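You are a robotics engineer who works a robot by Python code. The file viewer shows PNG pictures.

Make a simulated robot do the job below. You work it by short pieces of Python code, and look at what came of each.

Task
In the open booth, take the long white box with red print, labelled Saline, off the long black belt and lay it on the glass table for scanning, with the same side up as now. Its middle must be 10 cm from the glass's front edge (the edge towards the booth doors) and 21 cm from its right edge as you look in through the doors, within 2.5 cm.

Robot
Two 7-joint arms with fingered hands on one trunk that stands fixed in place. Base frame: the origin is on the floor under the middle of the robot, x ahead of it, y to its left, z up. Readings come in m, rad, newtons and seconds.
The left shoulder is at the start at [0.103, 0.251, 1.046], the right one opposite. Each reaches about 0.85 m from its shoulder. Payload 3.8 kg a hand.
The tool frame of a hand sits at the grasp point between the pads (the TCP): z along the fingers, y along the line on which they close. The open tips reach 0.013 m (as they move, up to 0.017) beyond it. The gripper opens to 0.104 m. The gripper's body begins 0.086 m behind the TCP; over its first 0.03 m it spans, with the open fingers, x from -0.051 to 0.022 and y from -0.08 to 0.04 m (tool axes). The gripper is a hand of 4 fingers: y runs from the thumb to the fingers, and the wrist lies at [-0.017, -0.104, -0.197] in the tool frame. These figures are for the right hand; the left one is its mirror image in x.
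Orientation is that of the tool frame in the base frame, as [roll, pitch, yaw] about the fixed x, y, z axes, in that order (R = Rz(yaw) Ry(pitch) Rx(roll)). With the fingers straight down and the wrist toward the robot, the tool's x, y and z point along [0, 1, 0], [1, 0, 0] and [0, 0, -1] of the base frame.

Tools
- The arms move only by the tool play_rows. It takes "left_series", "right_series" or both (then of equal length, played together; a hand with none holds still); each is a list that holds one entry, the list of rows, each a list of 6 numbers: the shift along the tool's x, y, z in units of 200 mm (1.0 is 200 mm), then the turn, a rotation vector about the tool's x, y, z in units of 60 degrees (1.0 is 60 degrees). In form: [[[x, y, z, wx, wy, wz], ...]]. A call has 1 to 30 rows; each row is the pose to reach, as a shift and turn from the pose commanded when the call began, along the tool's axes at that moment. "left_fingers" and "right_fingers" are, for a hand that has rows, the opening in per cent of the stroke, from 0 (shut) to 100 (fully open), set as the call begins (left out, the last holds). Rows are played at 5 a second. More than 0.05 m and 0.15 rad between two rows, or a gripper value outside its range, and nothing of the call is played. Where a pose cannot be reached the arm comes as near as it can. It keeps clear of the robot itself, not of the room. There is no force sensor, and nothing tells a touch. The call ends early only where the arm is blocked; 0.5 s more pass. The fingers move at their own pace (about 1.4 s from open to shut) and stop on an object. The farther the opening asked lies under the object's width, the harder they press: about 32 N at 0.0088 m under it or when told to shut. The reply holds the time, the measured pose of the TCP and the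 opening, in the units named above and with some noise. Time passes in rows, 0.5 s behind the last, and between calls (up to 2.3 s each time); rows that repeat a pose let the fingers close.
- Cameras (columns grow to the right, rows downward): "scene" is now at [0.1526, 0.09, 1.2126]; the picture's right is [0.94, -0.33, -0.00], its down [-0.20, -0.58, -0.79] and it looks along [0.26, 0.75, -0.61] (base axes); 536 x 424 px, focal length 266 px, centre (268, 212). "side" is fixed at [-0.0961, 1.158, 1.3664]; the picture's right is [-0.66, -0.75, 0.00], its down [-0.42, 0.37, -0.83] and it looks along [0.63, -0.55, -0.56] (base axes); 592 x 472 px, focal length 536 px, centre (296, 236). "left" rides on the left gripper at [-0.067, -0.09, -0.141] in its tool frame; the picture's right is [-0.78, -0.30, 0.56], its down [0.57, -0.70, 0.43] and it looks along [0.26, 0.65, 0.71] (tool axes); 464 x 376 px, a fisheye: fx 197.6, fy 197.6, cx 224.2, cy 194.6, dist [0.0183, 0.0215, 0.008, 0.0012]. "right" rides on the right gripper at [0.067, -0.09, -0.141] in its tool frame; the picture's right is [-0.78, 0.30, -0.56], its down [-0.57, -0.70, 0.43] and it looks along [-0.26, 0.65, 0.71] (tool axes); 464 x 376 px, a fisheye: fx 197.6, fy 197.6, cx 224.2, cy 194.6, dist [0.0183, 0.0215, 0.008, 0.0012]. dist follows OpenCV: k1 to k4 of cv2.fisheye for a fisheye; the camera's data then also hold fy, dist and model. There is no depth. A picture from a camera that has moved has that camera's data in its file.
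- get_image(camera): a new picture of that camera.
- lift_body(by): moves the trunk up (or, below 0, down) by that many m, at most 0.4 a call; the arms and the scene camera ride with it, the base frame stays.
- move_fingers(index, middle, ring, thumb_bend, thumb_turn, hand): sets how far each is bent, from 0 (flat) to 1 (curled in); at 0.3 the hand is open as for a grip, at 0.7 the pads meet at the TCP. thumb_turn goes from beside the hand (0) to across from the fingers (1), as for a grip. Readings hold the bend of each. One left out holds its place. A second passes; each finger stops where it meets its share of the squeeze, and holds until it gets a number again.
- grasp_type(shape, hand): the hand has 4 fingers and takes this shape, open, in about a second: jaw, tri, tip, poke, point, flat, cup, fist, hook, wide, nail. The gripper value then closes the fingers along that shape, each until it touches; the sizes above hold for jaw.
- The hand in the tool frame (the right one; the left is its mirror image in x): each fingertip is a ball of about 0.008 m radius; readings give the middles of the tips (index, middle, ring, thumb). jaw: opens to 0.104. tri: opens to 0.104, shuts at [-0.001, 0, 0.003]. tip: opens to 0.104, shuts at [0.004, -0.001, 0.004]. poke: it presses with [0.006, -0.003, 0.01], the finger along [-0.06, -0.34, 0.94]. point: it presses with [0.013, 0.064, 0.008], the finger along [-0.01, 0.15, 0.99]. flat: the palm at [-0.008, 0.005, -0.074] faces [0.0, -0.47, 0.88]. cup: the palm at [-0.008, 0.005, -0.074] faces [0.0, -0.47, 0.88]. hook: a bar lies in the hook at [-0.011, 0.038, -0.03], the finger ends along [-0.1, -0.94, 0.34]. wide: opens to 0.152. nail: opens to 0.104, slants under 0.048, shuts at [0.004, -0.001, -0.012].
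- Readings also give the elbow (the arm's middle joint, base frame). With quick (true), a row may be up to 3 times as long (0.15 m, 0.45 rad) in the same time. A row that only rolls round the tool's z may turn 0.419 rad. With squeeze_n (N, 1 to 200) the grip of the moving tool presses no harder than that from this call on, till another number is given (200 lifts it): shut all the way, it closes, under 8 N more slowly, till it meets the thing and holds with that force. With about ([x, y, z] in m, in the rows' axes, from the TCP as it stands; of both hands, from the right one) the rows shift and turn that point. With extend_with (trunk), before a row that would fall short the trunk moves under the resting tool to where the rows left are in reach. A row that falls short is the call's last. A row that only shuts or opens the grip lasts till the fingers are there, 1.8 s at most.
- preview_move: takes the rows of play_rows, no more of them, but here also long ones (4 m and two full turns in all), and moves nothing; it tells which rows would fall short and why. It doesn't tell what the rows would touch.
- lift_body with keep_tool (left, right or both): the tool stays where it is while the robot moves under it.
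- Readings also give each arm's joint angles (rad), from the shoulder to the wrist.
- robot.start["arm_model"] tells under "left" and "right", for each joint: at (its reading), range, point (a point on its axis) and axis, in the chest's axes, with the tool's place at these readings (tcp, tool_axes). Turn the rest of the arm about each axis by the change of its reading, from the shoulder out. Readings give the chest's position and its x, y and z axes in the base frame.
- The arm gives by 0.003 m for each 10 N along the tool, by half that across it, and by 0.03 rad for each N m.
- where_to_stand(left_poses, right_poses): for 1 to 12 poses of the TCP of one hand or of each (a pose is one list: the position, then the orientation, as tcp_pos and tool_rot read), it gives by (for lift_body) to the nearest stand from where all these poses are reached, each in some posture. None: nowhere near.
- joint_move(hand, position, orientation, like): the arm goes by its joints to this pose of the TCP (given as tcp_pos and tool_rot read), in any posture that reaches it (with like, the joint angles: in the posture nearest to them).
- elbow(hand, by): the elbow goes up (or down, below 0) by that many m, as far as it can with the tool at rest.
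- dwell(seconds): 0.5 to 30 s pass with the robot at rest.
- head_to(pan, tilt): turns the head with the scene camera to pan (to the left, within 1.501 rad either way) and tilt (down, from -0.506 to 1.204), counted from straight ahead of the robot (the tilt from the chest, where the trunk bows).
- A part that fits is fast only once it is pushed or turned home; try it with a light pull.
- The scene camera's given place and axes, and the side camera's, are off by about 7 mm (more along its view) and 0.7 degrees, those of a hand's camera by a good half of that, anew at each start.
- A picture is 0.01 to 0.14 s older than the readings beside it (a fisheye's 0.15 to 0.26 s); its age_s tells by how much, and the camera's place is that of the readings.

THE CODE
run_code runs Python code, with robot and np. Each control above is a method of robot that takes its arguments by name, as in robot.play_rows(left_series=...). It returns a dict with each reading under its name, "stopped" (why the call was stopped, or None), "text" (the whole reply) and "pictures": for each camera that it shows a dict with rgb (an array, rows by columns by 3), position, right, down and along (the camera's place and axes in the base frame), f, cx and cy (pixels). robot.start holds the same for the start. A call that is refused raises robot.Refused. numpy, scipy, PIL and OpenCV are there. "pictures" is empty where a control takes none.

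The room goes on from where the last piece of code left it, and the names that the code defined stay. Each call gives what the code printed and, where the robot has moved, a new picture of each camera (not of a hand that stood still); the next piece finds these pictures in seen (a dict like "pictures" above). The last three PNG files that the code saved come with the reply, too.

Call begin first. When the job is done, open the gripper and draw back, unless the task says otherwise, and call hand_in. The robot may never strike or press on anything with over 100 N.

Request:
begin()

```text
The code runs in /workdir/runs/start0.
clock: 0.0
left_tcp_pos: [0.3342, 0.4957, 1.0017]
left_tool_rot: [3.141, -0.001, 1.57]
left_finger_gap: 0.1036
left_shape: jaw
left_bend: [0.3, 0.3, 0.3, 0.3, 0.98]
left_fingertips: [[-0.0123, 0.0589, 0.0023], [0.0109, 0.06, 0.0035], [0.0352, 0.0592, 0.0001], [0.0, -0.0597, 0.0013]]
left_joint angles: [-0.162, 1.164, 1.375, 2.232, 1.592, -1.934, 0.278]
left_elbow: [0.0712, 0.5603, 0.9501]
right_tcp_pos: [0.485, 0.0564, 1.016]
right_tool_rot: [-3.14, 0.002, 1.57]
right_finger_gap: 0.1038
right_shape: jaw
right_bend: [0.3, 0.3, 0.3, 0.3, 0.98]
right_fingertips: [[0.0121, 0.0592, 0.0033], [-0.0106, 0.06, 0.0045], [-0.0346, 0.0595, -0.0001], [0.0006, -0.0593, 0.001]]
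right_joint angles: [2.203, 0.11, -1.421, 1.799, -1.78, 1.74, -1.489]
right_elbow: [0.401, -0.2599, 1.1763]
trunk travel left (down, up): [-0.2, 0.556]
chest position: [0.0885, 0.0013, 1.049]
chest axes: [[0.974, 0.0, -0.2264], [-0.0004, 1.0, -0.0017], [0.2264, 0.0017, 0.974]]
head pan, tilt: [1.236, 0.656]
at 0 s; pictures: scene, right, left, side
```

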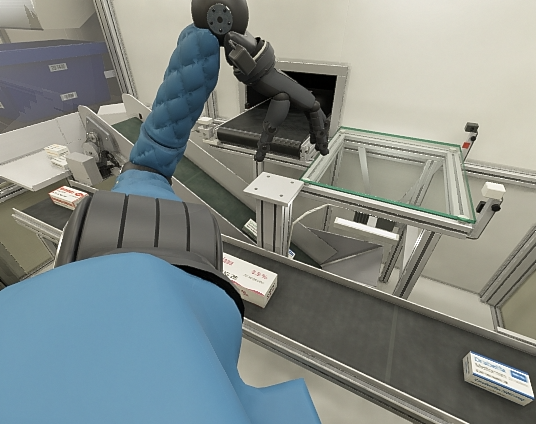

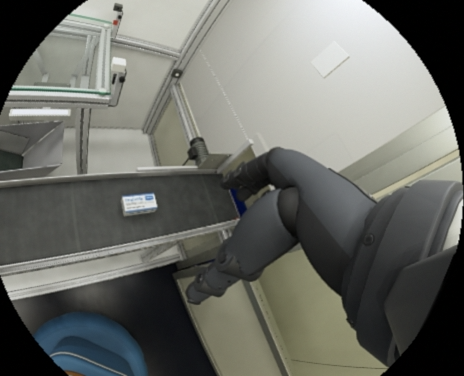

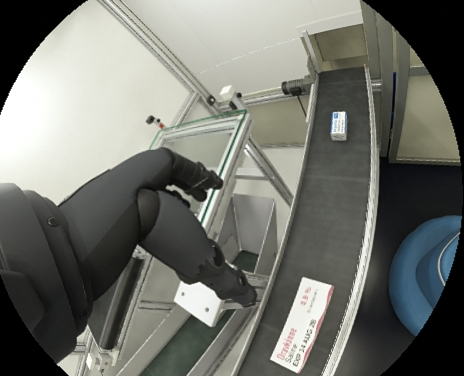

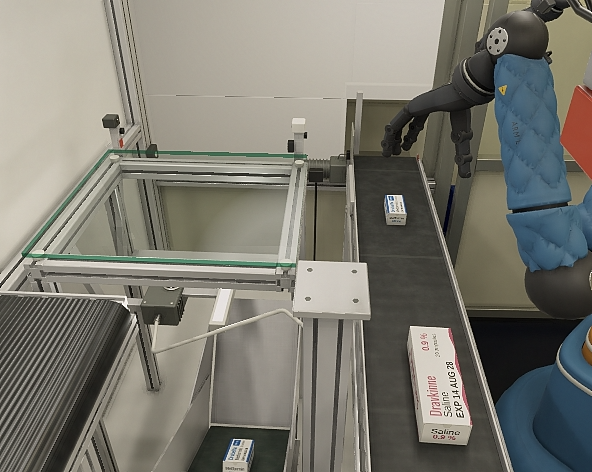

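```python
import numpy as np, cv2
from PIL import Image
S=robot.start
print(S.keys())
for k,v in S['pictures'].items():
    print(k,{a:(b if a!='rgb' else b.shape) for a,b in v.items()})
print(S['arm_model'])
def save(p,name,s=2,box=None):
    im=Image.fromarray(p['rgb'])
    if box: im=im.crop(box)
    im=im.resize((int(im.width*s),int(im.height*s)),Image.LANCZOS)
    im.save(name)
P0=S['pictures']
save(P0['scene'],'scene.png',2.5)
save(P0['side'],'side.png',2.5)
save(P0['left'],'left.png',2.5)
```

```text
dict_keys(['stopped', 'text', 'clock', 'left_tcp_pos', 'left_tool_rot', 'left_finger_gap', 'left_shape', 'left_bend', 'left_fingertips', 'left_joint angles', 'left_elbow', 'right_tcp_pos', 'right_tool_rot', 'right_finger_gap', 'right_shape', 'right_bend', 'right_fingertips', 'right_joint angles', 'right_elbow', 'trunk travel left (down, up)', 'chest position', 'chest axes', 'head pan, tilt', 'pictures', 'arm_model'])
scene {'position': array([0.1526, 0.09  , 1.2126]), 'right': array([ 0.9446, -0.3284, -0.0027]), 'down': array([-0.203 , -0.5774, -0.7908]), 'along': array([ 0.2581,  0.7475, -0.6121]), 'f': 265.7, 'cx': 268.0, 'cy': 212.0, 'age_s': 0.04, 'rgb': (424, 536, 3)}
right {'position': array([0.3939, 0.1246, 1.1584]), 'right': array([ 0.2976, -0.7746,  0.558 ]), 'down': array([-0.7019, -0.5737, -0.4222]), 'along': array([ 0.6472, -0.266 , -0.7144]), 'f': 197.6, 'cx': 224.2, 'cy': 194.6, 'fy': 197.6, 'dist': array([0.0183, 0.0215, 0.008 , 0.0012]), 'model': 'fisheye', 'age_s': 0.202, 'rgb': (376, 464, 3)}
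left {'position': array([0.2442, 0.4305, 1.1417]), 'right': array([-0.2975, -0.7763, -0.5558]), 'down': array([-0.7014,  0.5726, -0.4245]), 'along': array([ 0.6478,  0.2635, -0.7148]), 'f': 197.6, 'cx': 224.2, 'cy': 194.6, 'fy': 197.6, 'dist': array([0.0183, 0.0215, 0.008 , 0.0012]), 'model': 'fisheye', 'age_s': 0.175, 'rgb': (376, 464, 3)}
side {'position': array([-0.0961,  1.158 ,  1.3664]), 'right': array([-0.6588, -0.7524,  0.    ]), 'down': array([-0.4178,  0.3658, -0.8317]), 'along': array([ 0.6257, -0.5479, -0.5553]), 'f': 536.0, 'cx': 296.0, 'cy': 236.0, 'age_s': 0.072, 'rgb': (472, 592, 3)}
{'left': {'at': [-0.16284, 1.16379, 1.37549, 2.23158, 1.59157, -1.93348, 0.27786], 'range': [[-1.15192, 2.96706], [-0.40143, 2.56563], [-2.56563, 2.56563], [0.03491, 2.51327], [-2.86234, 2.86234], [-2.00713, 2.00713], [-3.00197, 3.00197]], 'point': [[0.0161, 0.1799, 0.0006], [0.0161, 0.2489, 0.0007], [0.01, 0.3378, -0.0369], [0.0056, 0.5566, -0.0994], [0.0391, 0.5605, -0.0055], [0.1003, 0.5082, 0.1802], [0.1426, 0.5083, 0.145]], 'axis': [[0.0004, -1.0, -0.0017], [0.9873, 0.0006, -0.1586], [0.0631, -0.919, 0.3893], [0.9403, -0.0759, -0.3317], [-0.3027, 0.2585, -0.9174], [-0.1748, -0.9612, -0.2132], [-0.7686, -0.0021, 0.6397]], 'slides': [False, False, False, False, False, False, False], 'tcp': [0.247, 0.4919, 0.0127], 'tool_axes': [[-0.0006, 1.0, 0.0025], [0.9735, 0.0, 0.2288], [0.2288, 0.0026, -0.9735]]}, 'right': {'at': [2.20261, 0.10996, -1.42087, 1.79943, -1.77971, 1.74062, -1.48824], 'range': [[-1.15192, 2.96706], [-0.40143, 2.56563], [-2.56563, 2.56563], [0.03491, 2.51327], [-2.86234, 2.86234], [-2.00713, 2.00713], [-3.00197, 3.00197]], 'point': [[0.0163, -0.1834, 0.0], [0.0163, -0.2524, -0.0001], [0.0937, -0.2631, 0.0569], [0.2742, -0.259, 0.1955], [0.2798, -0.1621, 0.2183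], [0.2428, 0.0367, 0.228], [0.2851, 0.0368, 0.1928]], 'axis': [[0.0004, -1.0, -0.0017], [0.5934, 0.0016, -0.8049], [0.8001, -0.1105, 0.5896], [-0.5999, -0.15, 0.7859], [-0.1829, 0.982, 0.0478], [-0.6376, -0.0815, -0.7661], [0.7685, 0.0021, -0.6398]], 'slides': [False, False, False, False, False, False, False], 'tcp': [0.3894, 0.0539, 0.0605], 'tool_axes': [[-0.0009, 1.0, 0.0021], [0.9735, 0.0004, 0.2287], [0.2287, 0.0023, -0.9735]]}}
at 0 s; pictures: scene.png, side.png, left.png
```

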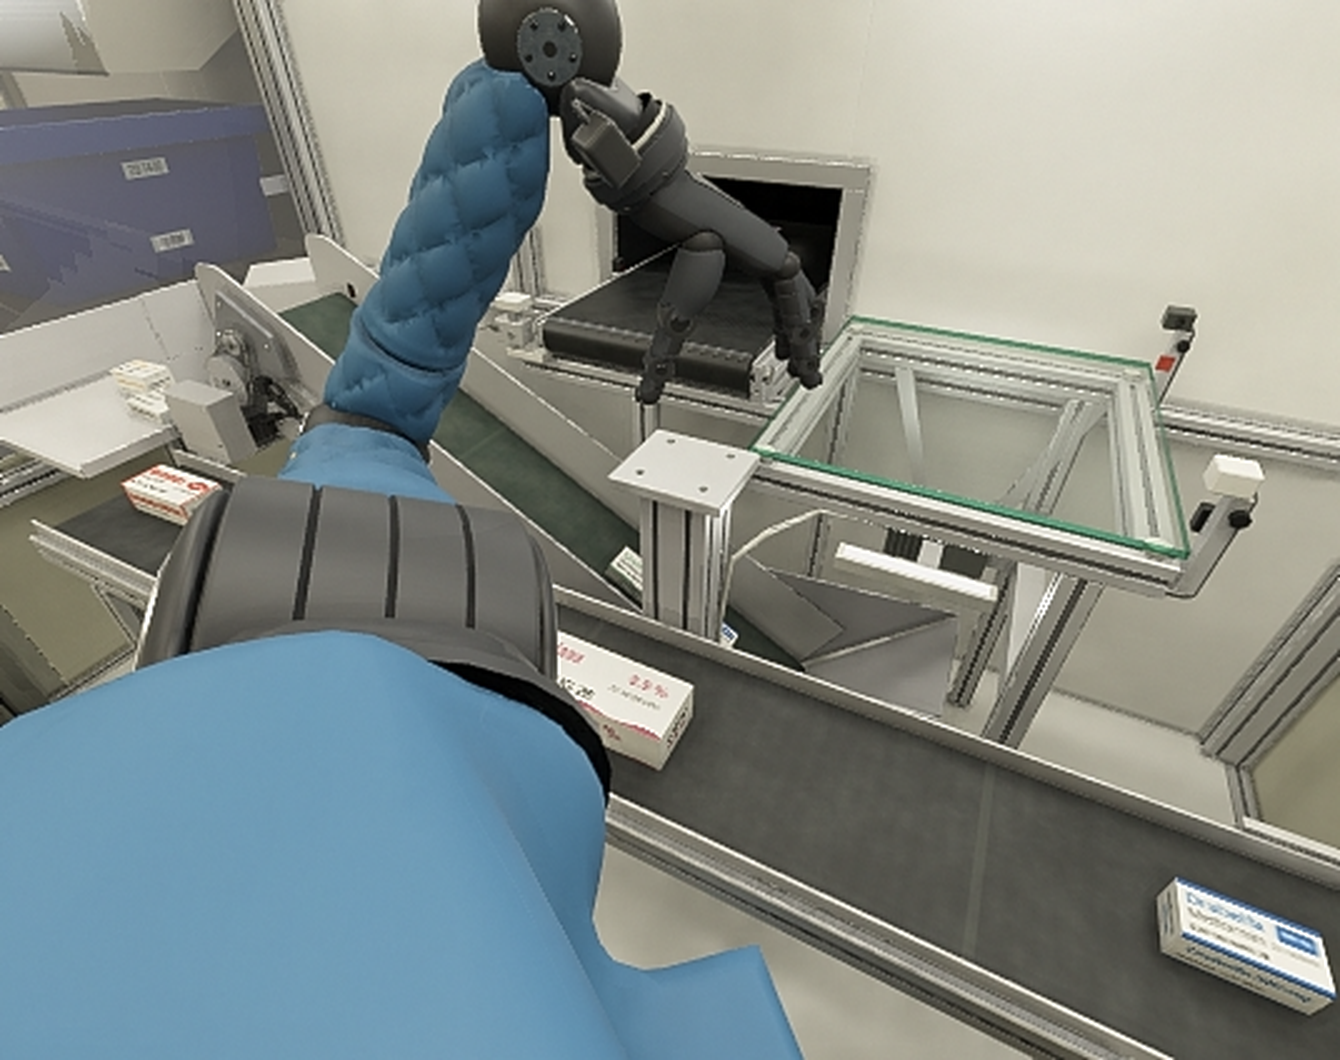

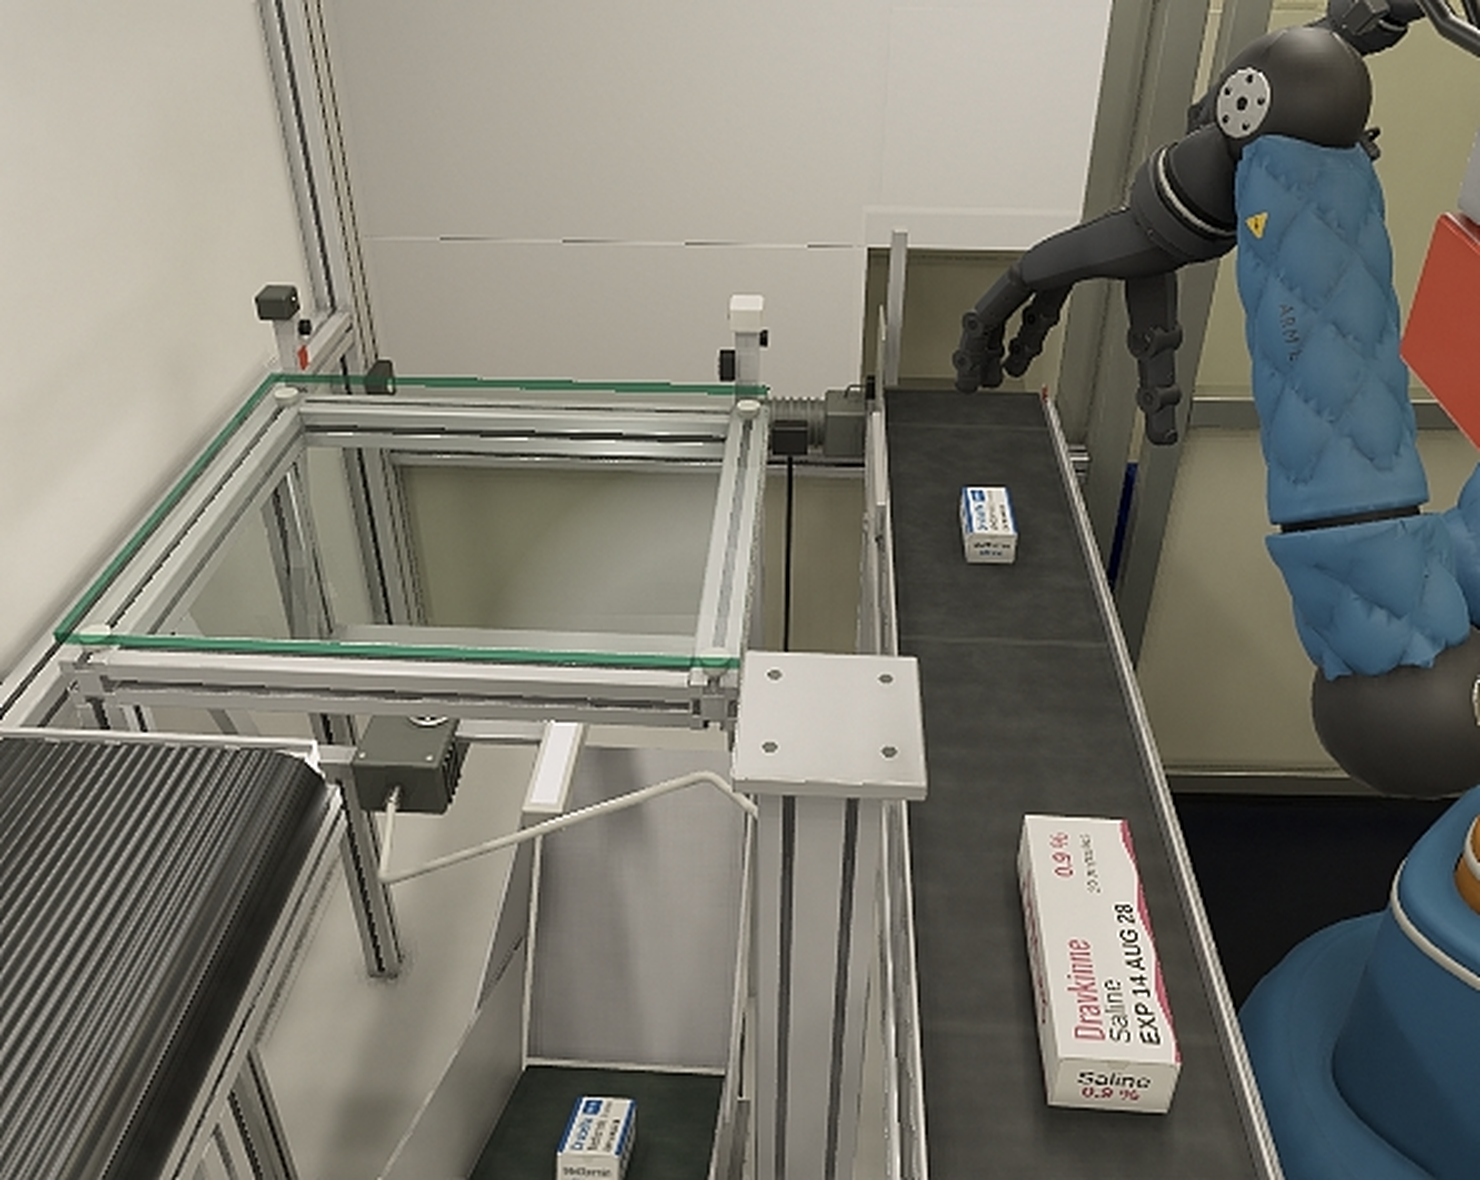

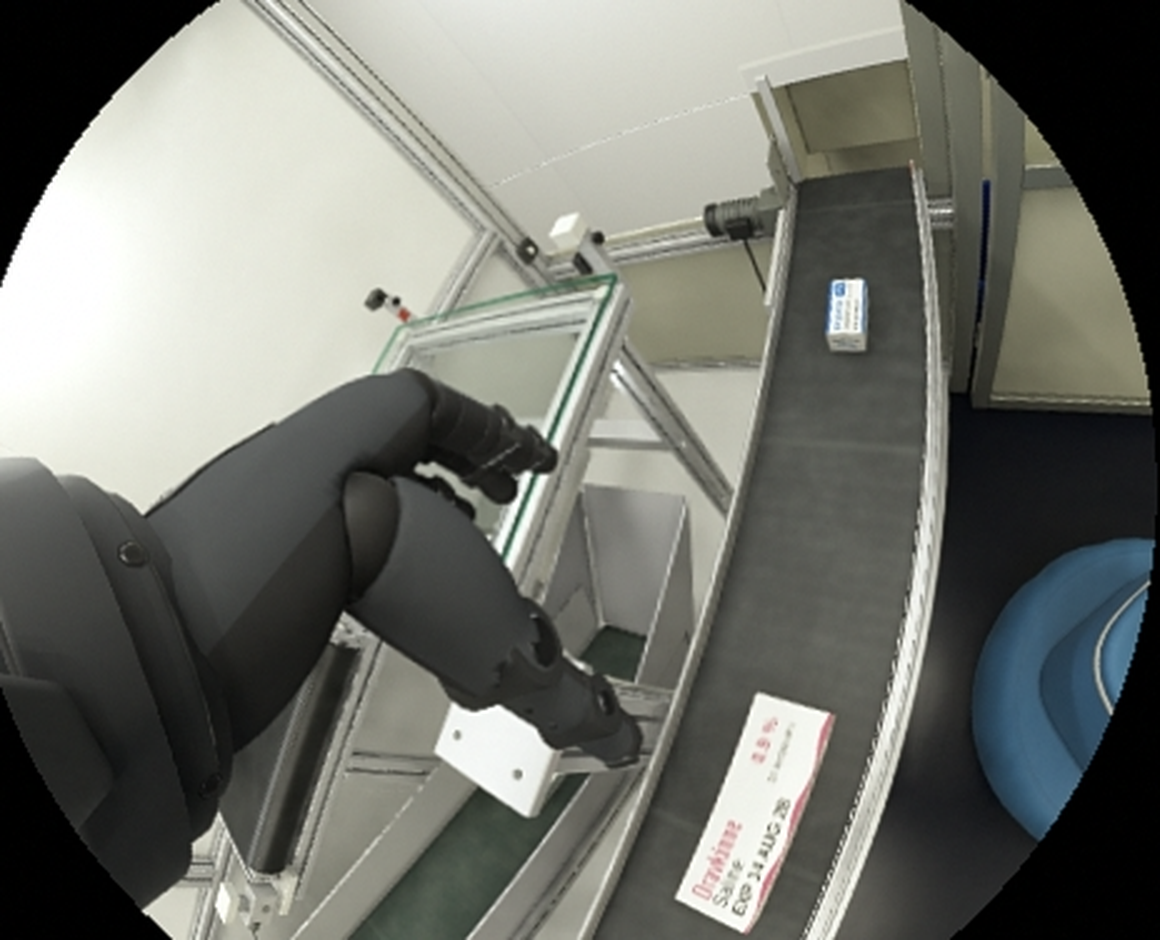

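```python
from PIL import ImageDraw
def ray(p,u,v):
    if p.get('model')=='fisheye':
        x=(u-p['cx'])/p['f']; y=(v-p['cy'])/p['fy']
        td=np.hypot(x,y); k=p['dist']; t=td
        for _ in range(20):
            f=t*(1+k[0]*t**2+k[1]*t**4+k[2]*t**6+k[3]*t**8)-td
            df=1+3*k[0]*t**2+5*k[1]*t**4+7*k[2]*t**6+9*k[3]*t**8
            t-=f/df
        s=np.sin(t)/max(td,1e-9)
        d=np.array([x*s,y*s,np.cos(t)])
    else:
        d=np.array([(u-p['cx'])/p['f'],(v-p['cy'])/p['f'],1.0])
    w=d[0]*np.array(p['right'])+d[1]*np.array(p['down'])+d[2]*np.array(p['along'])
    return np.array(p['position']),w/np.linalg.norm(w)
def proj(p,X):
    d=np.array(X)-np.array(p['position'])
    x,y,z=d@np.array(p['right']),d@np.array(p['down']),d@np.array(p['along'])
    if p.get('model')=='fisheye':
        r=np.hypot(x,y); t=np.arctan2(r,z); k=p['dist']
        td=t*(1+k[0]*t**2+k[1]*t**4+k[2]*t**6+k[3]*t**8)
        return np.array([p['cx']+p['f']*td*x/max(r,1e-9),p['cy']+p['fy']*td*y/max(r,1e-9)])
    return np.array([p['cx']+p['f']*x/z,p['cy']+p['f']*y/z])
def tri(obs):
    A=np.zeros((3,3));b=np.zeros(3);rs=[]
    for p,u,v in obs:
        o,d=ray(p,u,v);M=np.eye(3)-np.outer(d,d);A+=M;b+=M@o;rs.append((o,M))
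    X=np.linalg.solve(A,b)
    return X,[round(float(np.linalg.norm(M@(X-o))),4) for o,M in rs]
def onz(p,u,v,z):
    o,d=ray(p,u,v);return o+d*(z-o[2])/d[2]
def zoom(p,name,box,s=6,grid=10,marks=None):
    im=Image.fromarray(p['rgb']).crop(box)
    im=im.resize((im.width*s,im.height*s),Image.BICUBIC)
    dr=ImageDraw.Draw(im)
    x0,y0=box[:2]
    for x in range((x0//grid+1)*grid,box[2],grid):
        X=(x-x0+0.5)*s; dr.line([(X,0),(X,8)],fill=(255,0,0)); dr.text((X+2,8),str(x),fill=(255,0,0))
    for y in range((y0//grid+1)*grid,box[3],grid):
        Y=(y-y0+0.5)*s; dr.line([(0,Y),(8,Y)],fill=(255,0,0)); dr.text((10,Y-5),str(y),fill=(255,0,0))
    for m in (marks or []):
        X=(m[0]-x0+0.5)*s;Y=(m[1]-y0+0.5)*s
        dr.ellipse([X-3,Y-3,X+3,Y+3],outline=(255,0,255))
    im.save(name)
np.set_printoptions(precision=4,suppress=True)
sc,sd,lf,rt=P0['scene'],P0['side'],P0['left'],P0['right']
k=2.5
def c(p,x,y): return (p,x/k-0.5,y/k-0.5)
pts={
'glass FR':[c(sc,1188,552),c(sd,768,388),c(lf,617,275)],
'glass BR':[c(sc,1152,364),c(sd,275,375),c(lf,404,324)],
'glass BL':[c(sc,853,316),c(sd,55,634)],
'box far-front top':[c(sc,662,738),c(sd,1128,820),c(lf,836,714)],
'box far-back top':[c(sc,694,685),c(sd,1025,815),c(lf,757,692)],
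'box near-front top':[c(sd,1180,1064),c(lf,745,933)],
'box near-back top':[c(sd,1056,1060),c(lf,676,898)],
'box far-front bottom':[c(sc,660,770)],
'plate hole a':[c(sc,670,441),c(sd,769,747),c(lf,457,735)],
'plate hole b':[c(sc,640,471),c(sd,889,751),c(lf,517,774)],
'plate hole c':[c(sc,703,489),c(sd,886,679)],
'plate hole d':[c(sc,727,457),c(sd,774,675)],
}
for n,o in pts.items():
    if len(o)>1: print(n,*tri(o))
```

```text
glass FR [0.7542 0.3795 0.8238] [0.0008, 0.0024, 0.0019]
glass BR [1.0968 0.7108 0.8207] [0.0029, 0.0012, 0.0025]
glass BL [0.7918 1.0169 0.8218] [0.0005, 0.0005]
box far-front top [0.2687 0.4535 0.6674] [0.0006, 0.0004, 0.0004]
box far-back top [0.3229 0.5062 0.6652] [0.0027, 0.0014, 0.0014]
box near-front top [0.1219 0.6099 0.6662] [0.0015, 0.0015]
box near-back top [0.1743 0.6619 0.6627] [0.0003, 0.0003]
plate hole a [0.3716 0.7252 0.8247] [0.0008, 0.0003, 0.0006]
plate hole b [0.3192 0.6728 0.8259] [0.0008, 0.0003, 0.0008]
plate hole c [0.3714 0.6208 0.8249] [0.0005, 0.0005]
plate hole d [0.422  0.6738 0.8242] [0.0021, 0.0021]
at 0 s; pictures: none, as the robot has not moved
```

```python
views={}
for nm,(pan,tilt) in {'a':(0.75,0.55),'b':(0.75,-0.1),'c':(-0.3,0.3),'d':(1.5,0.0)}.items():
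    r=robot.head_to(pan=pan,tilt=tilt)
    g=robot.get_image(camera='scene')
    views[nm]=g['pictures']['scene']
    print(nm,r['stopped'],r['head pan, tilt'],views[nm]['position'])
W=np.vstack([np.hstack([views['a']['rgb'],views['b']['rgb']]),np.hstack([views['c']['rgb'],views['d']['rgb']])])
Image.fromarray(W).resize((1608,1272),Image.LANCZOS).save('look.png')
r=robot.head_to(pan=0.85,tilt=0.55)
print(r['text'])
```

```text
a None [0.75, 0.552] [0.1929 0.068  1.2224]
b None [0.75, -0.099] [0.192  0.067  1.2871]
c None [-0.3, 0.3] [ 0.2189 -0.0278  1.2474]
d None [1.499, 0.002] [0.1294 0.1001 1.2776]
clock: 8.1
left_tcp_pos: [0.3346, 0.4954, 1.0017]
left_tool_rot: [3.141, 0.001, 1.57]
left_finger_gap: 0.1036
left_shape: jaw
left_bend: [0.3, 0.3, 0.3, 0.3, 0.98]
left_fingertips: [[-0.0123, 0.0589, 0.0023], [0.0109, 0.06, 0.0035], [0.0352, 0.0592, 0.0001], [0.0, -0.0597, 0.0013]]
left_joint angles: [-0.162, 1.164, 1.374, 2.231, 1.592, -1.934, 0.279]
left_elbow: [0.0691, 0.5566, 0.9508]
right_tcp_pos: [0.4853, 0.0562, 1.0161]
right_tool_rot: [-3.14, 0.002, 1.57]
right_finger_gap: 0.1038
right_shape: jaw
right_bend: [0.3, 0.3, 0.3, 0.3, 0.98]
right_fingertips: [[0.0121, 0.0592, 0.0033], [-0.0106, 0.06, 0.0045], [-0.0346, 0.0595, -0.0001], [0.0006, -0.0593, 0.001]]
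right_joint angles: [2.203, 0.11, -1.421, 1.798, -1.778, 1.74, -1.491]
right_elbow: [0.401, -0.2599, 1.1763]
trunk travel left (down, up): [-0.2, 0.556]
chest position: [0.0885, 0.0013, 1.049]
chest axes: [[0.974, -0.0004, -0.2264], [0.0, 1.0, -0.0017], [0.2264, 0.0017, 0.974]]
head pan, tilt: [0.85, 0.552]
at 8 s; pictures: scene, side, look.png
```

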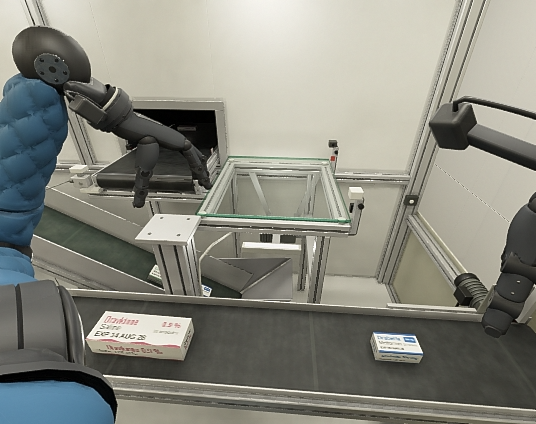

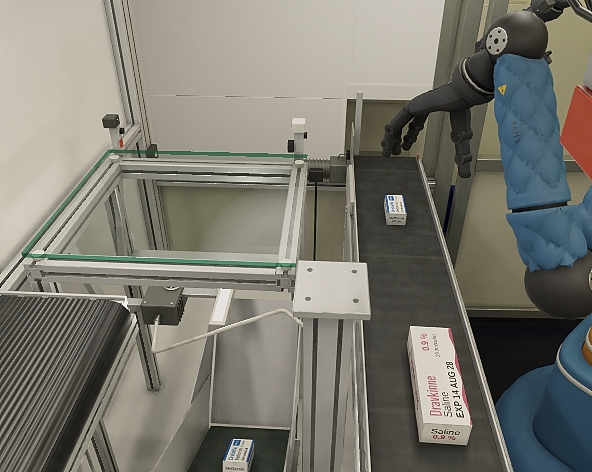

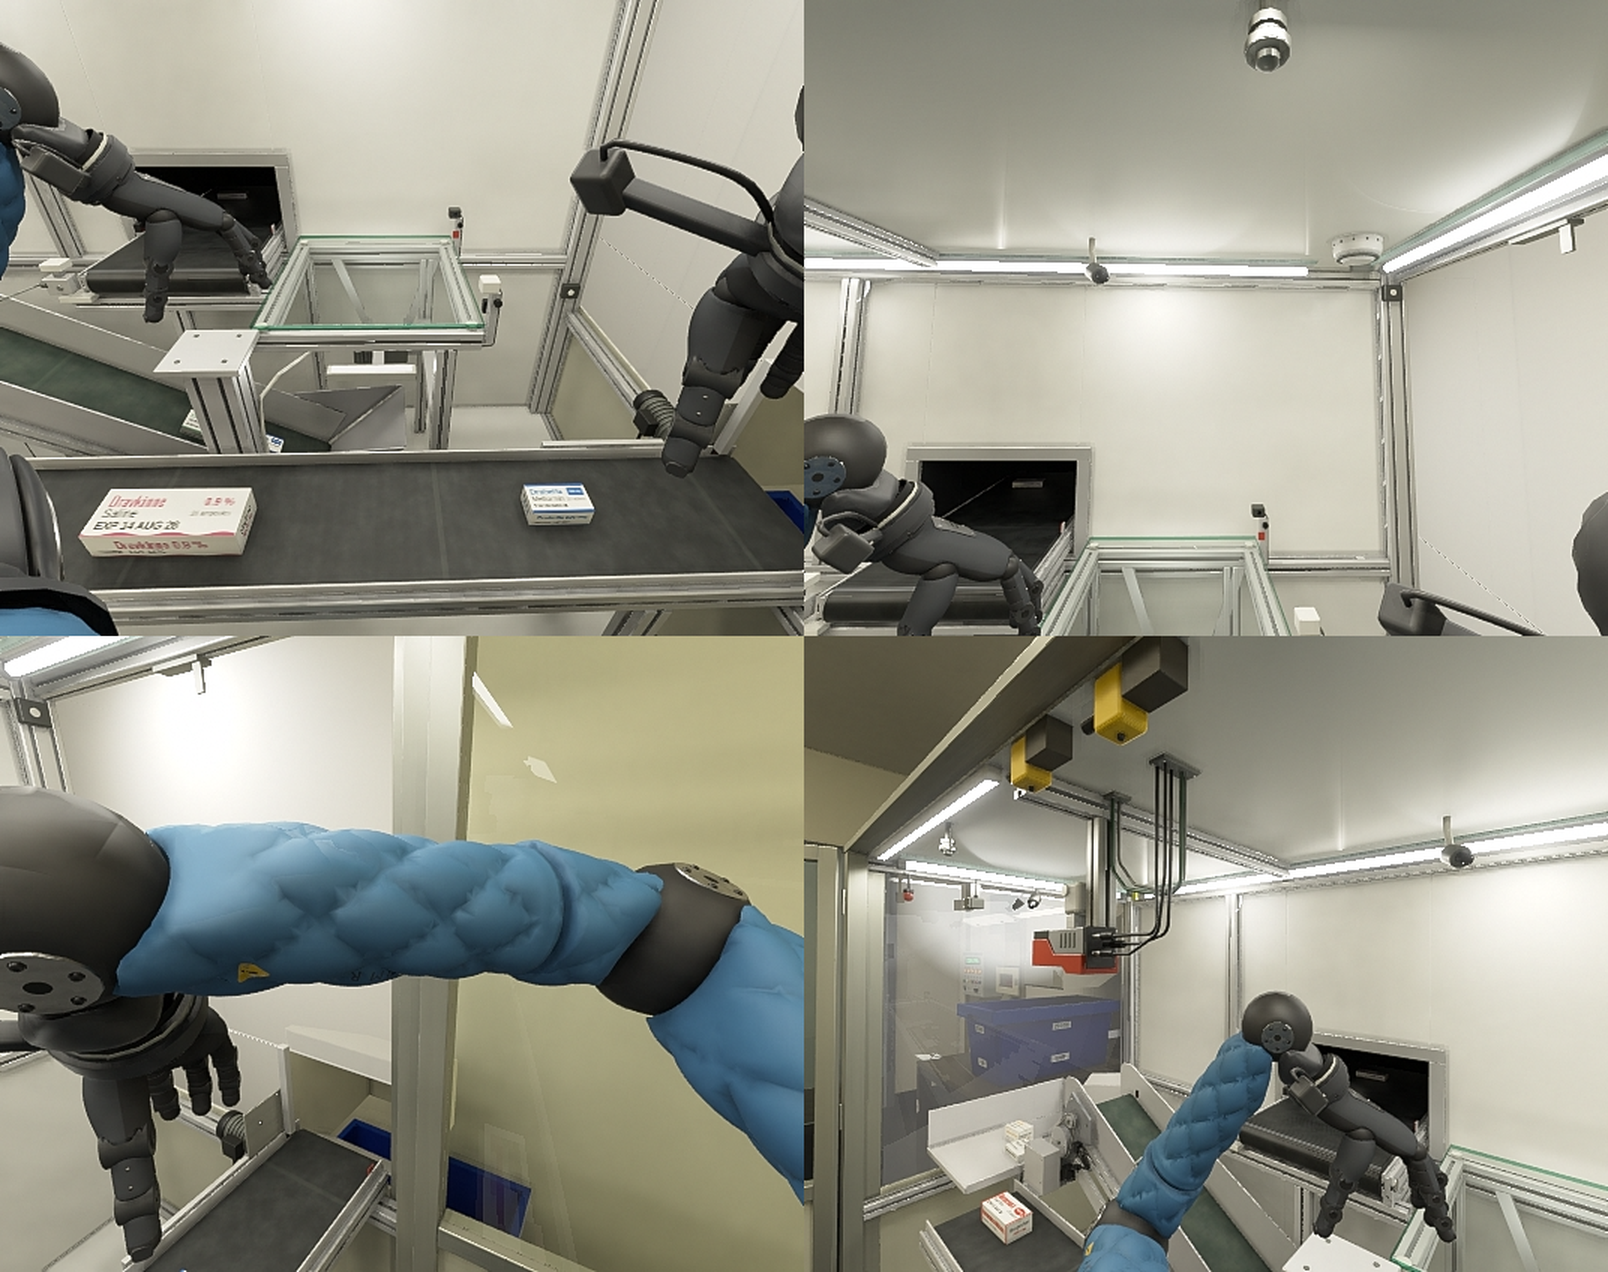

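```python
sc2=seen['scene']; sd2=seen['side']
zoom(sc2,'z1.png',(180,135,380,245),s=7)
zoom(sc2,'z2.png',(70,280,230,410),s=8)
zoom(sd2,'z3.png',(370,300,520,470),s=7)
print(tri([(views['d'],(1085-804)/1.5,(975-636)/1.5),(sd,562,140)]))
```

```text
(array([-0.0185,  0.8766,  1.2445]), [0.0286, 0.0286])
at 8 s; pictures: z1.png, z2.png, z3.png
```

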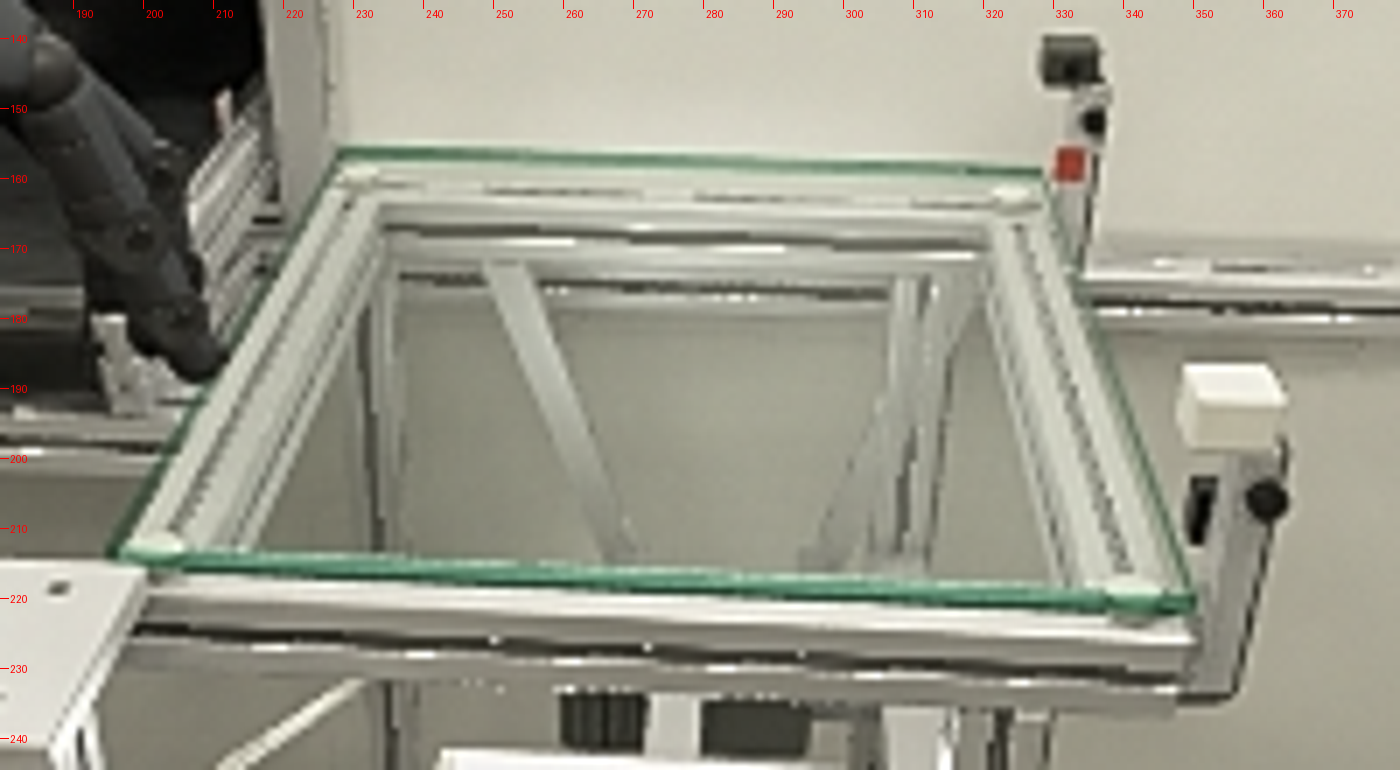

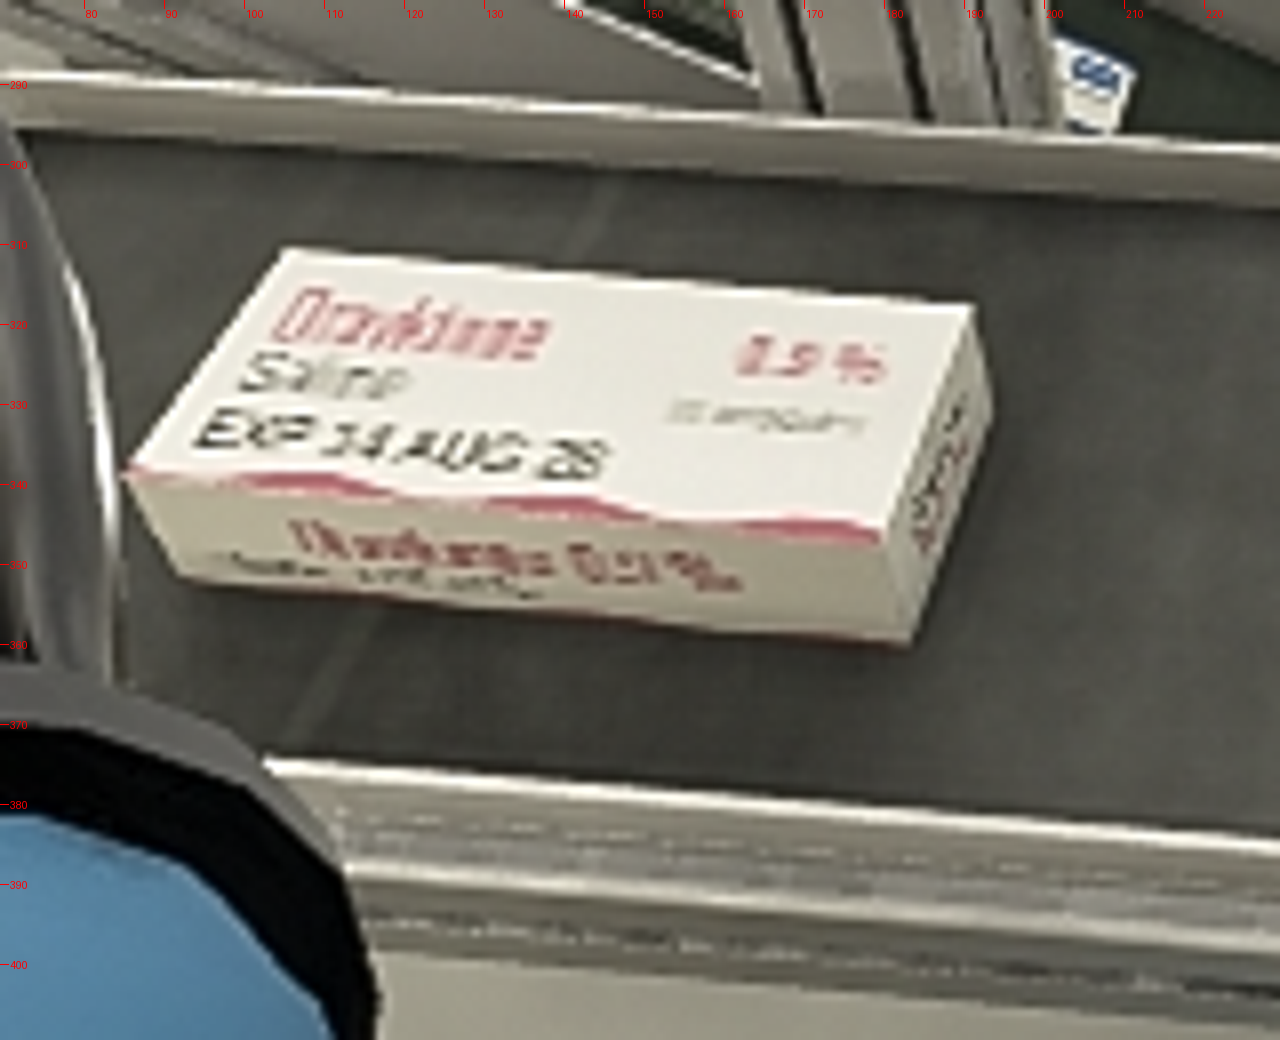

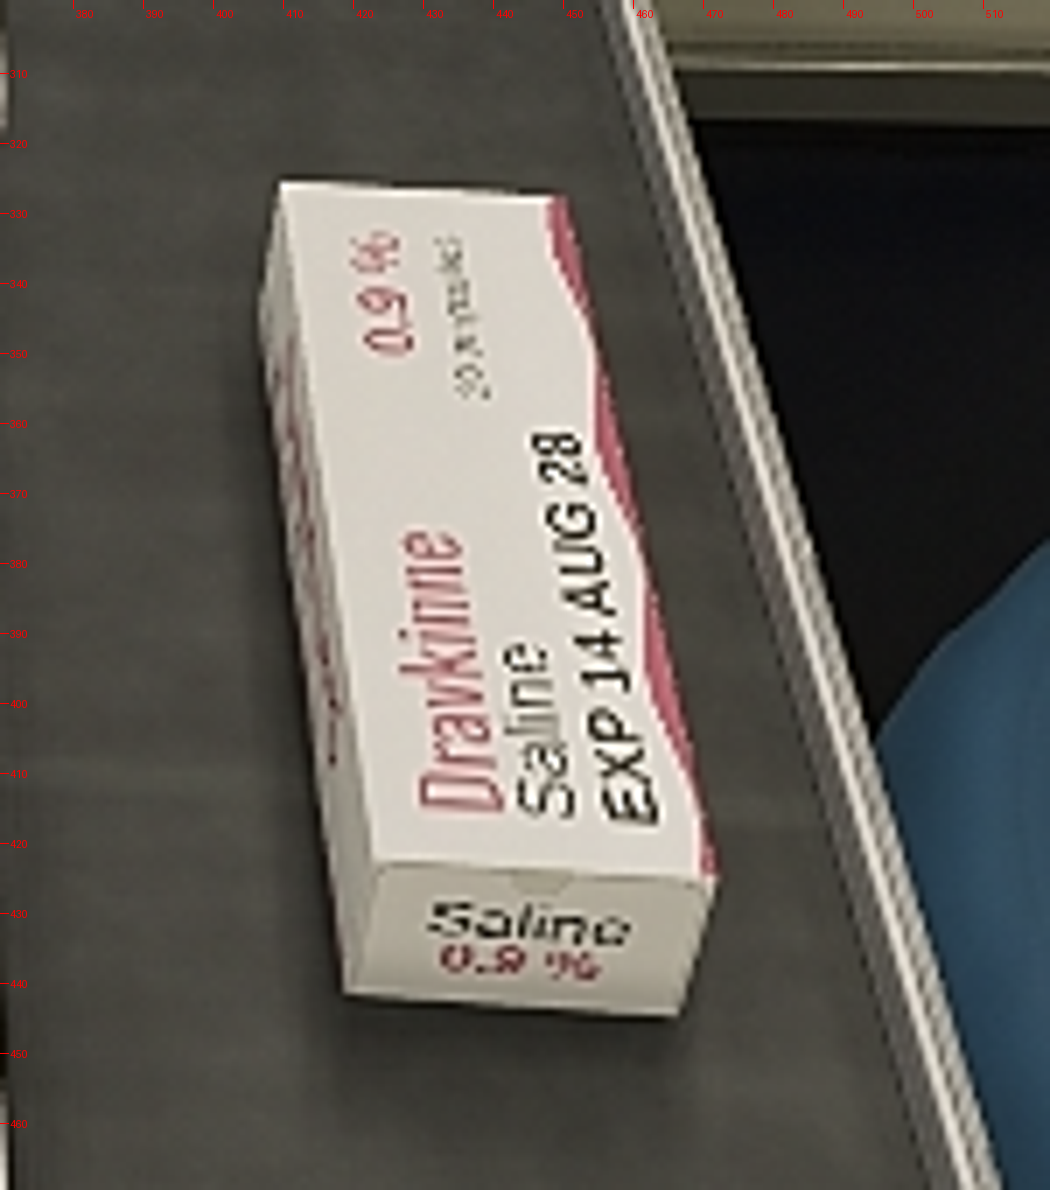

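```python
def zz(p,box,s): return lambda X,Y:(p,box[0]+X/s-0.5,box[1]+Y/s-0.5)
a=zz(sc2,(180,135),7); b=zz(sc2,(70,280),8); d=zz(sd2,(370,300),7)
B={}
for n,o in {'RF':[b(880,542),d(565,197),c(lf,836,714)],'RB':[b(973,305),d(279,181),c(lf,757,692)],
 'LF':[b(123,476),d(718,877),c(lf,745,933)],'LB':[b(285,246),d(377,863),c(lf,676,898)],
 'LFb':[b(180,582),d(680,1016)],'RBb':[b(995,412),d(257,312)]}.items():
    B[n],e=tri(o);print(n,B[n],e)
G={}
for n,o in {'FR':[a(1196,595),c(sd,768,386),c(lf,617,275)],'BR':[a(1041,169),c(sd,275,373),c(lf,404,324)],'BL':[a(338,146),c(sd,55,632)]}.items():
    G[n],e=tri(o);print(n,G[n],e)
G['FL']=onz(*a(105,543),0.824);print('FL',G['FL'])
for n,X,Y in [('FR',1196,595),('BR',1041,169),('BL',338,146)]: print(n,onz(*a(X,Y),0.824))
bc=(B['RF']+B['RB']+B['LF']+B['LB'])/4
ax=(B['LF']+B['LB']-B['RF']-B['RB'])/2; ay=(B['RB']+B['LB']-B['RF']-B['LF'])/2
print('box c',bc,'L',np.linalg.norm(ax),np.degrees(np.arctan2(ax[1],ax[0])),'W',np.linalg.norm(ay),np.degrees(np.arctan2(ay[1],ay[0])))
for p,q in [('FR','BR'),('FL','BL'),('FR','FL'),('BR','BL')]:
    w=G[q]-G[p];print(p,q,np.linalg.norm(w),np.degrees(np.arctan2(w[1],w[0])))
# rails
print('front rail',onz(*b(700,790),0.63),onz(*d(800,600),0.63), onz(*b(700,790),0.64),onz(*d(800,600),0.64))
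from scipy.spatial.transform import Rotation as Rot
yaw=np.radians(90+43.5)
try:
    r=robot.where_to_stand(left_poses=[[0.222,0.558,0.64,np.pi,0,yaw],[0.222,0.558,0.93,np.pi,0,yaw],[0.68,0.60,0.93,np.pi,0,yaw],[0.68,0.60,0.845,np.pi,0,yaw]])
    print(r['text'])
except Exception as e: print(e)
```

```text
RF [0.2669 0.4546 0.6682] [0.0041, 0.0023, 0.0026]
RB [0.3215 0.5074 0.6676] [0.004, 0.0019, 0.0024]
LF [0.1185 0.6105 0.6692] [0.0061, 0.0008, 0.0054]
LB [0.1711 0.6625 0.6687] [0.005, 0.0007, 0.005]
LFb [0.1148 0.611  0.6219] [0.0037, 0.0037]
RBb [0.3198 0.5074 0.618 ] [0.004, 0.004]
FR [0.7519 0.3805 0.8259] [0.0012, 0.0035, 0.0023]
BR [1.0897 0.7116 0.8242] [0.005, 0.0031, 0.0051]
BL [0.7832 1.0178 0.828 ] [0.001, 0.001]
FL [0.4528 0.6968 0.824 ]
FR [0.7525 0.381  0.824 ]
BR [1.0816 0.7113 0.824 ]
BL [0.7875 1.0253 0.824 ]
box c [0.2195 0.5588 0.6684] L 0.21562534628348556 133.84908356085938 W 0.07491123264924224 44.32179134705134
FR BR 0.47299298858811445 44.43133913959717
FL BL 0.4606720142708388 44.17311515900476
FR FL 0.4353228891198909 133.40159013653167
BR BL 0.4332129087278176 135.02877528135062
front rail [0.202  0.4488 0.63  ] [0.1646 0.4938 0.63  ] [0.2017 0.4425 0.64  ] [0.1611 0.5028 0.64  ]
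by: -0.1
at 8 s; pictures: scene, side
```

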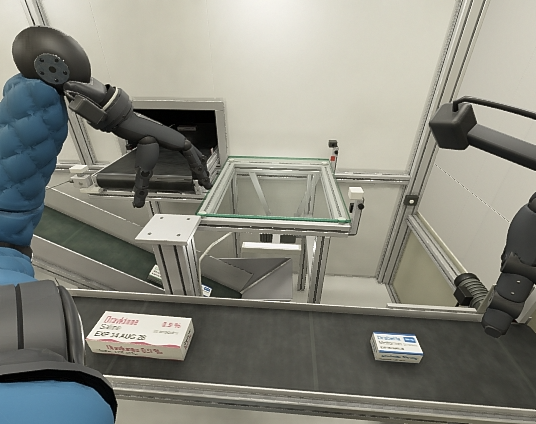

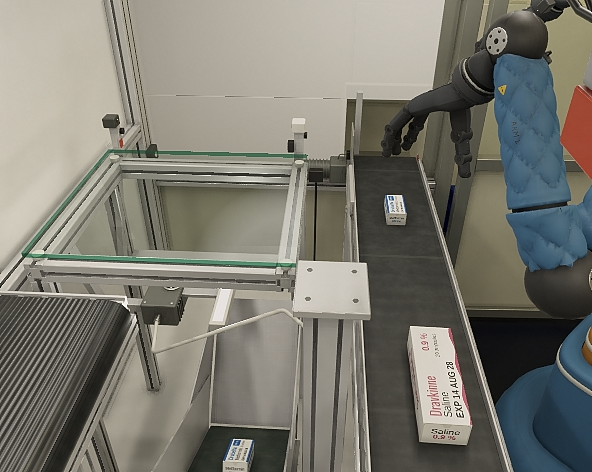

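```python
st=r if 'left_tcp_pos' in r else None
def state():
    return robot.get_image(camera='scene')
def Rm(rpy): return Rot.from_euler('xyz',rpy).as_matrix()
def down(yawdeg,tilt=0.0):
    # tilt>0: fingers lean along tool +y (forward)
    return Rm([np.pi,0,np.radians(90+yawdeg)])@Rot.from_rotvec([-np.radians(tilt),0,0]).as_matrix()
def row(p0,R0,p,R):
    return list(R0.T@(np.array(p)-p0)/0.2)+list(Rot.from_matrix(R0.T@R).as_rotvec()/np.radians(60))
g=state(); print(g['text'])
cur=robot.dwell(seconds=0.5)
p0=np.array(cur['left_tcp_pos']);R0=Rm(cur['left_tool_rot'])
ang=np.radians(44.1); U=np.array([np.cos(ang),np.sin(ang),0]); V=np.array([-np.sin(ang),np.cos(ang),0]); Z=np.array([0,0,1.])
T=G['FR']+0.10*U+0.21*V; print('target',T)
Rg=down(44.1)
def pv(wps,p0,R0):
    rows=[[float(x) for x in row(p0,R0,p,R)] for p,R in wps]
    r=robot.preview_move(left_series=[rows]); print(r['text'])
for tilt in (0,15):
    Rg=down(44.1,tilt)
    print('tilt',tilt, Rg[:,2])
    pv([([0.2195,0.5588,0.90],Rg),([0.2195,0.5588,0.75],Rg),([0.2195,0.5588,0.64],Rg),([0.2195,0.5588,0.92],Rg),([0.45,0.58,0.92],Rg),([T[0],T[1],0.92],Rg),([T[0],T[1],0.845],Rg)],p0,R0)
```

```text
taken
target [0.6776 0.6009 0.8259]
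tilt 0 [ 0.  0. -1.]
every row is in reach
left fingertips at the last pose, as now bent (base frame): [[0.727, 0.633, 0.844], [0.712, 0.65, 0.843], [0.695, 0.667, 0.847], [0.633, 0.558, 0.846]]
tilt 15 [ 0.1859  0.1801 -0.9659]
left hand would fall short: row 1, 2, 3, 4, 5 (row 1: joint 4 at its end (1 is at the shoulder); short by 0.069 m and 0.349 rad; another posture of the arm reaches the last pose; with extend_with the robot looks for a place from which the rows are in reach)
left fingertips at the last pose, as now bent (base frame): [[0.726, 0.632, 0.859], [0.711, 0.649, 0.859], [0.693, 0.666, 0.863], [0.635, 0.56, 0.83]]
at 9 s; pictures: scene, side
```

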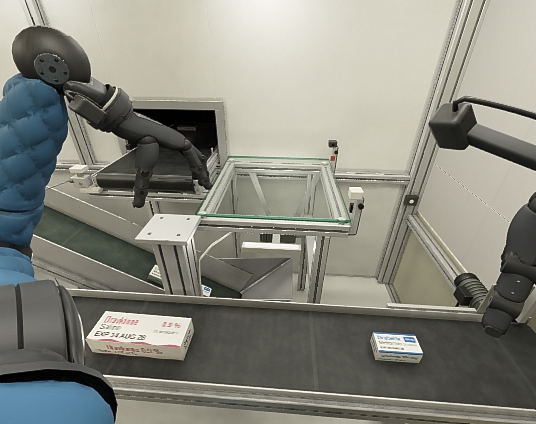

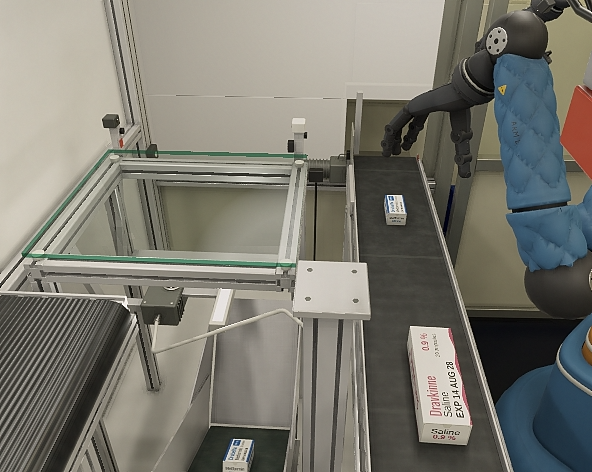

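```python
from scipy.spatial.transform import Slerp
cmd={'p':p0.copy(),'R':R0.copy()}
def show(r):
    for k_ in ['stopped','clock','left_tcp_pos','left_tool_rot','left_finger_gap','left_bend','left_fingertips','left_joint angles','left_elbow','chest position']:
        print(k_,r.get(k_))
def go(p,R=None,step=0.025,astep=0.08,hold=1,**kw):
    p=np.array(p,float); R=cmd['R'] if R is None else R
    pa,Ra=cmd['p'],cmd['R']
    dist=np.linalg.norm(p-pa); an=np.linalg.norm(Rot.from_matrix(Ra.T@R).as_rotvec())
    n=int(max(1,np.ceil(max(dist/step,an/astep)*1.3)))
    n=min(n,30-hold)
    sl=Slerp([0,1],Rot.from_matrix([Ra,R]))
    rows=[]
    for i in range(1,n+1):
        t=i/n; s=0.5*t+0.5*(3*t*t-2*t**3)
        rows.append([float(x) for x in row(pa,Ra,pa+(p-pa)*s,sl(s).as_matrix())])
    rows+= [rows[-1]]*hold
    r=robot.play_rows(left_series=[rows],**kw)
    cmd['p'],cmd['R']=p,R
    err=np.array(r['left_tcp_pos'])-p
    aerr=np.degrees(Rot.from_matrix(Rm(r['left_tool_rot'])@R.T).as_rotvec())
    print('err',err,aerr)
    if r['stopped'] or np.linalg.norm(err)>0.01:
        print('!!',r['text']); cmd['p']=np.array(r['left_tcp_pos']);cmd['R']=Rm(r['left_tool_rot'])
    return r
Rg=down(44.1)
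r=go([0.2195,0.5588,0.87],Rg); show(r)
```

```text
err [0.0001 0.0007 0.002 ] [-0.3862  0.1519 -0.0857]
stopped None
clock 11.8
left_tcp_pos [0.2196, 0.5595, 0.872]
left_tool_rot [-3.135, 0.003, 2.339]
left_finger_gap 0.1036
left_bend [0.3, 0.3, 0.3, 0.3, 0.98]
left_fingertips [[-0.0123, 0.0589, 0.0023], [0.0109, 0.06, 0.0035], [0.0352, 0.0592, 0.0001], [0.0, -0.0597, 0.0013]]
left_joint angles [-0.686, 0.555, 1.588, 2.51, 1.141, -1.698, 0.517]
left_elbow [-0.1017, 0.4456, 0.889]
chest position [0.088, 0.001, 1.0488]
at 12 s; pictures: scene, left, side
```

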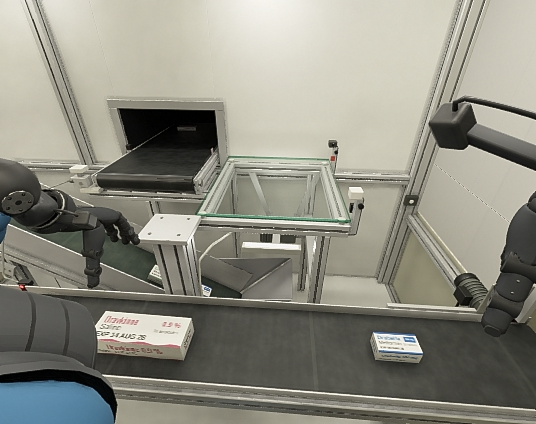

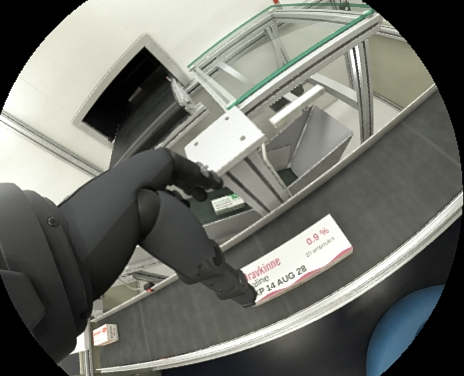

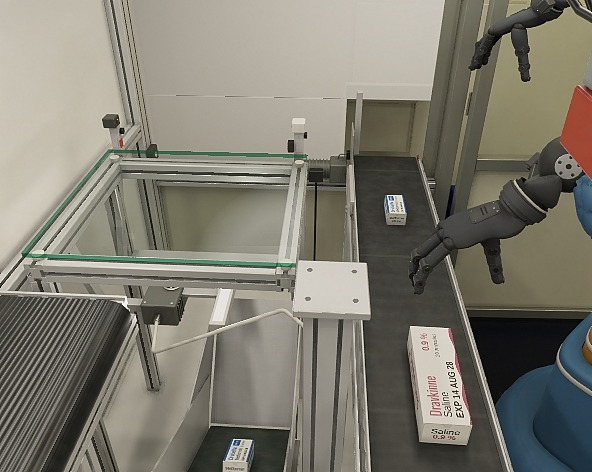

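```python
lf2=seen['left']; sc3=seen['scene']
r=go([0.2195,0.5588,0.78]); show(r)
r=go([0.2195,0.5588,0.715]); show(r)
lf3=robot.get_image(camera='left')['pictures']['left']
zoom(lf3,'z1.png',(130,100,464,376),s=4,grid=20,marks=[proj(lf3,B[n]) for n in B])
zoom(lf2,'z2.png',(170,0,400,150),s=6,grid=20,marks=[proj(lf2,G[n]) for n in G])
```

```text
err [-0.0016 -0.0009  0.0012] [-0.0162  0.0168 -0.0852]
stopped None
clock 13.9
left_tcp_pos [0.2179, 0.5579, 0.7812]
left_tool_rot [3.142, 0.0, 2.339]
left_finger_gap 0.1036
left_bend [0.3, 0.3, 0.3, 0.3, 0.98]
left_fingertips [[-0.0123, 0.0589, 0.0023], [0.0109, 0.06, 0.0035], [0.0352, 0.0592, 0.0001], [0.0, -0.0597, 0.0013]]
left_joint angles [-0.668, 0.347, 1.279, 2.489, 0.869, -1.45, 0.401]
left_elbow [-0.1188, 0.3872, 0.8539]
chest position [0.0862, 0.0015, 1.0502]
err [-0.0039 -0.0012  0.0021] [-0.0162  0.0168 -0.0852]
stopped None
clock 15.1
left_tcp_pos [0.2156, 0.5576, 0.7171]
left_tool_rot [3.142, 0.0, 2.339]
left_finger_gap 0.1036
left_bend [0.3, 0.3, 0.3, 0.3, 0.98]
left_fingertips [[-0.0123, 0.0589, 0.0023], [0.0109, 0.06, 0.0035], [0.0352, 0.0592, 0.0001], [0.0, -0.0597, 0.0013]]
left_joint angles [-0.641, 0.236, 1.094, 2.4, 0.709, -1.279, 0.316]
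left_elbow [-0.1222, 0.3525, 0.8387]
chest position [0.0862, 0.0014, 1.0502]
at 15 s; pictures: scene, left, side, z1.png, z2.png
```

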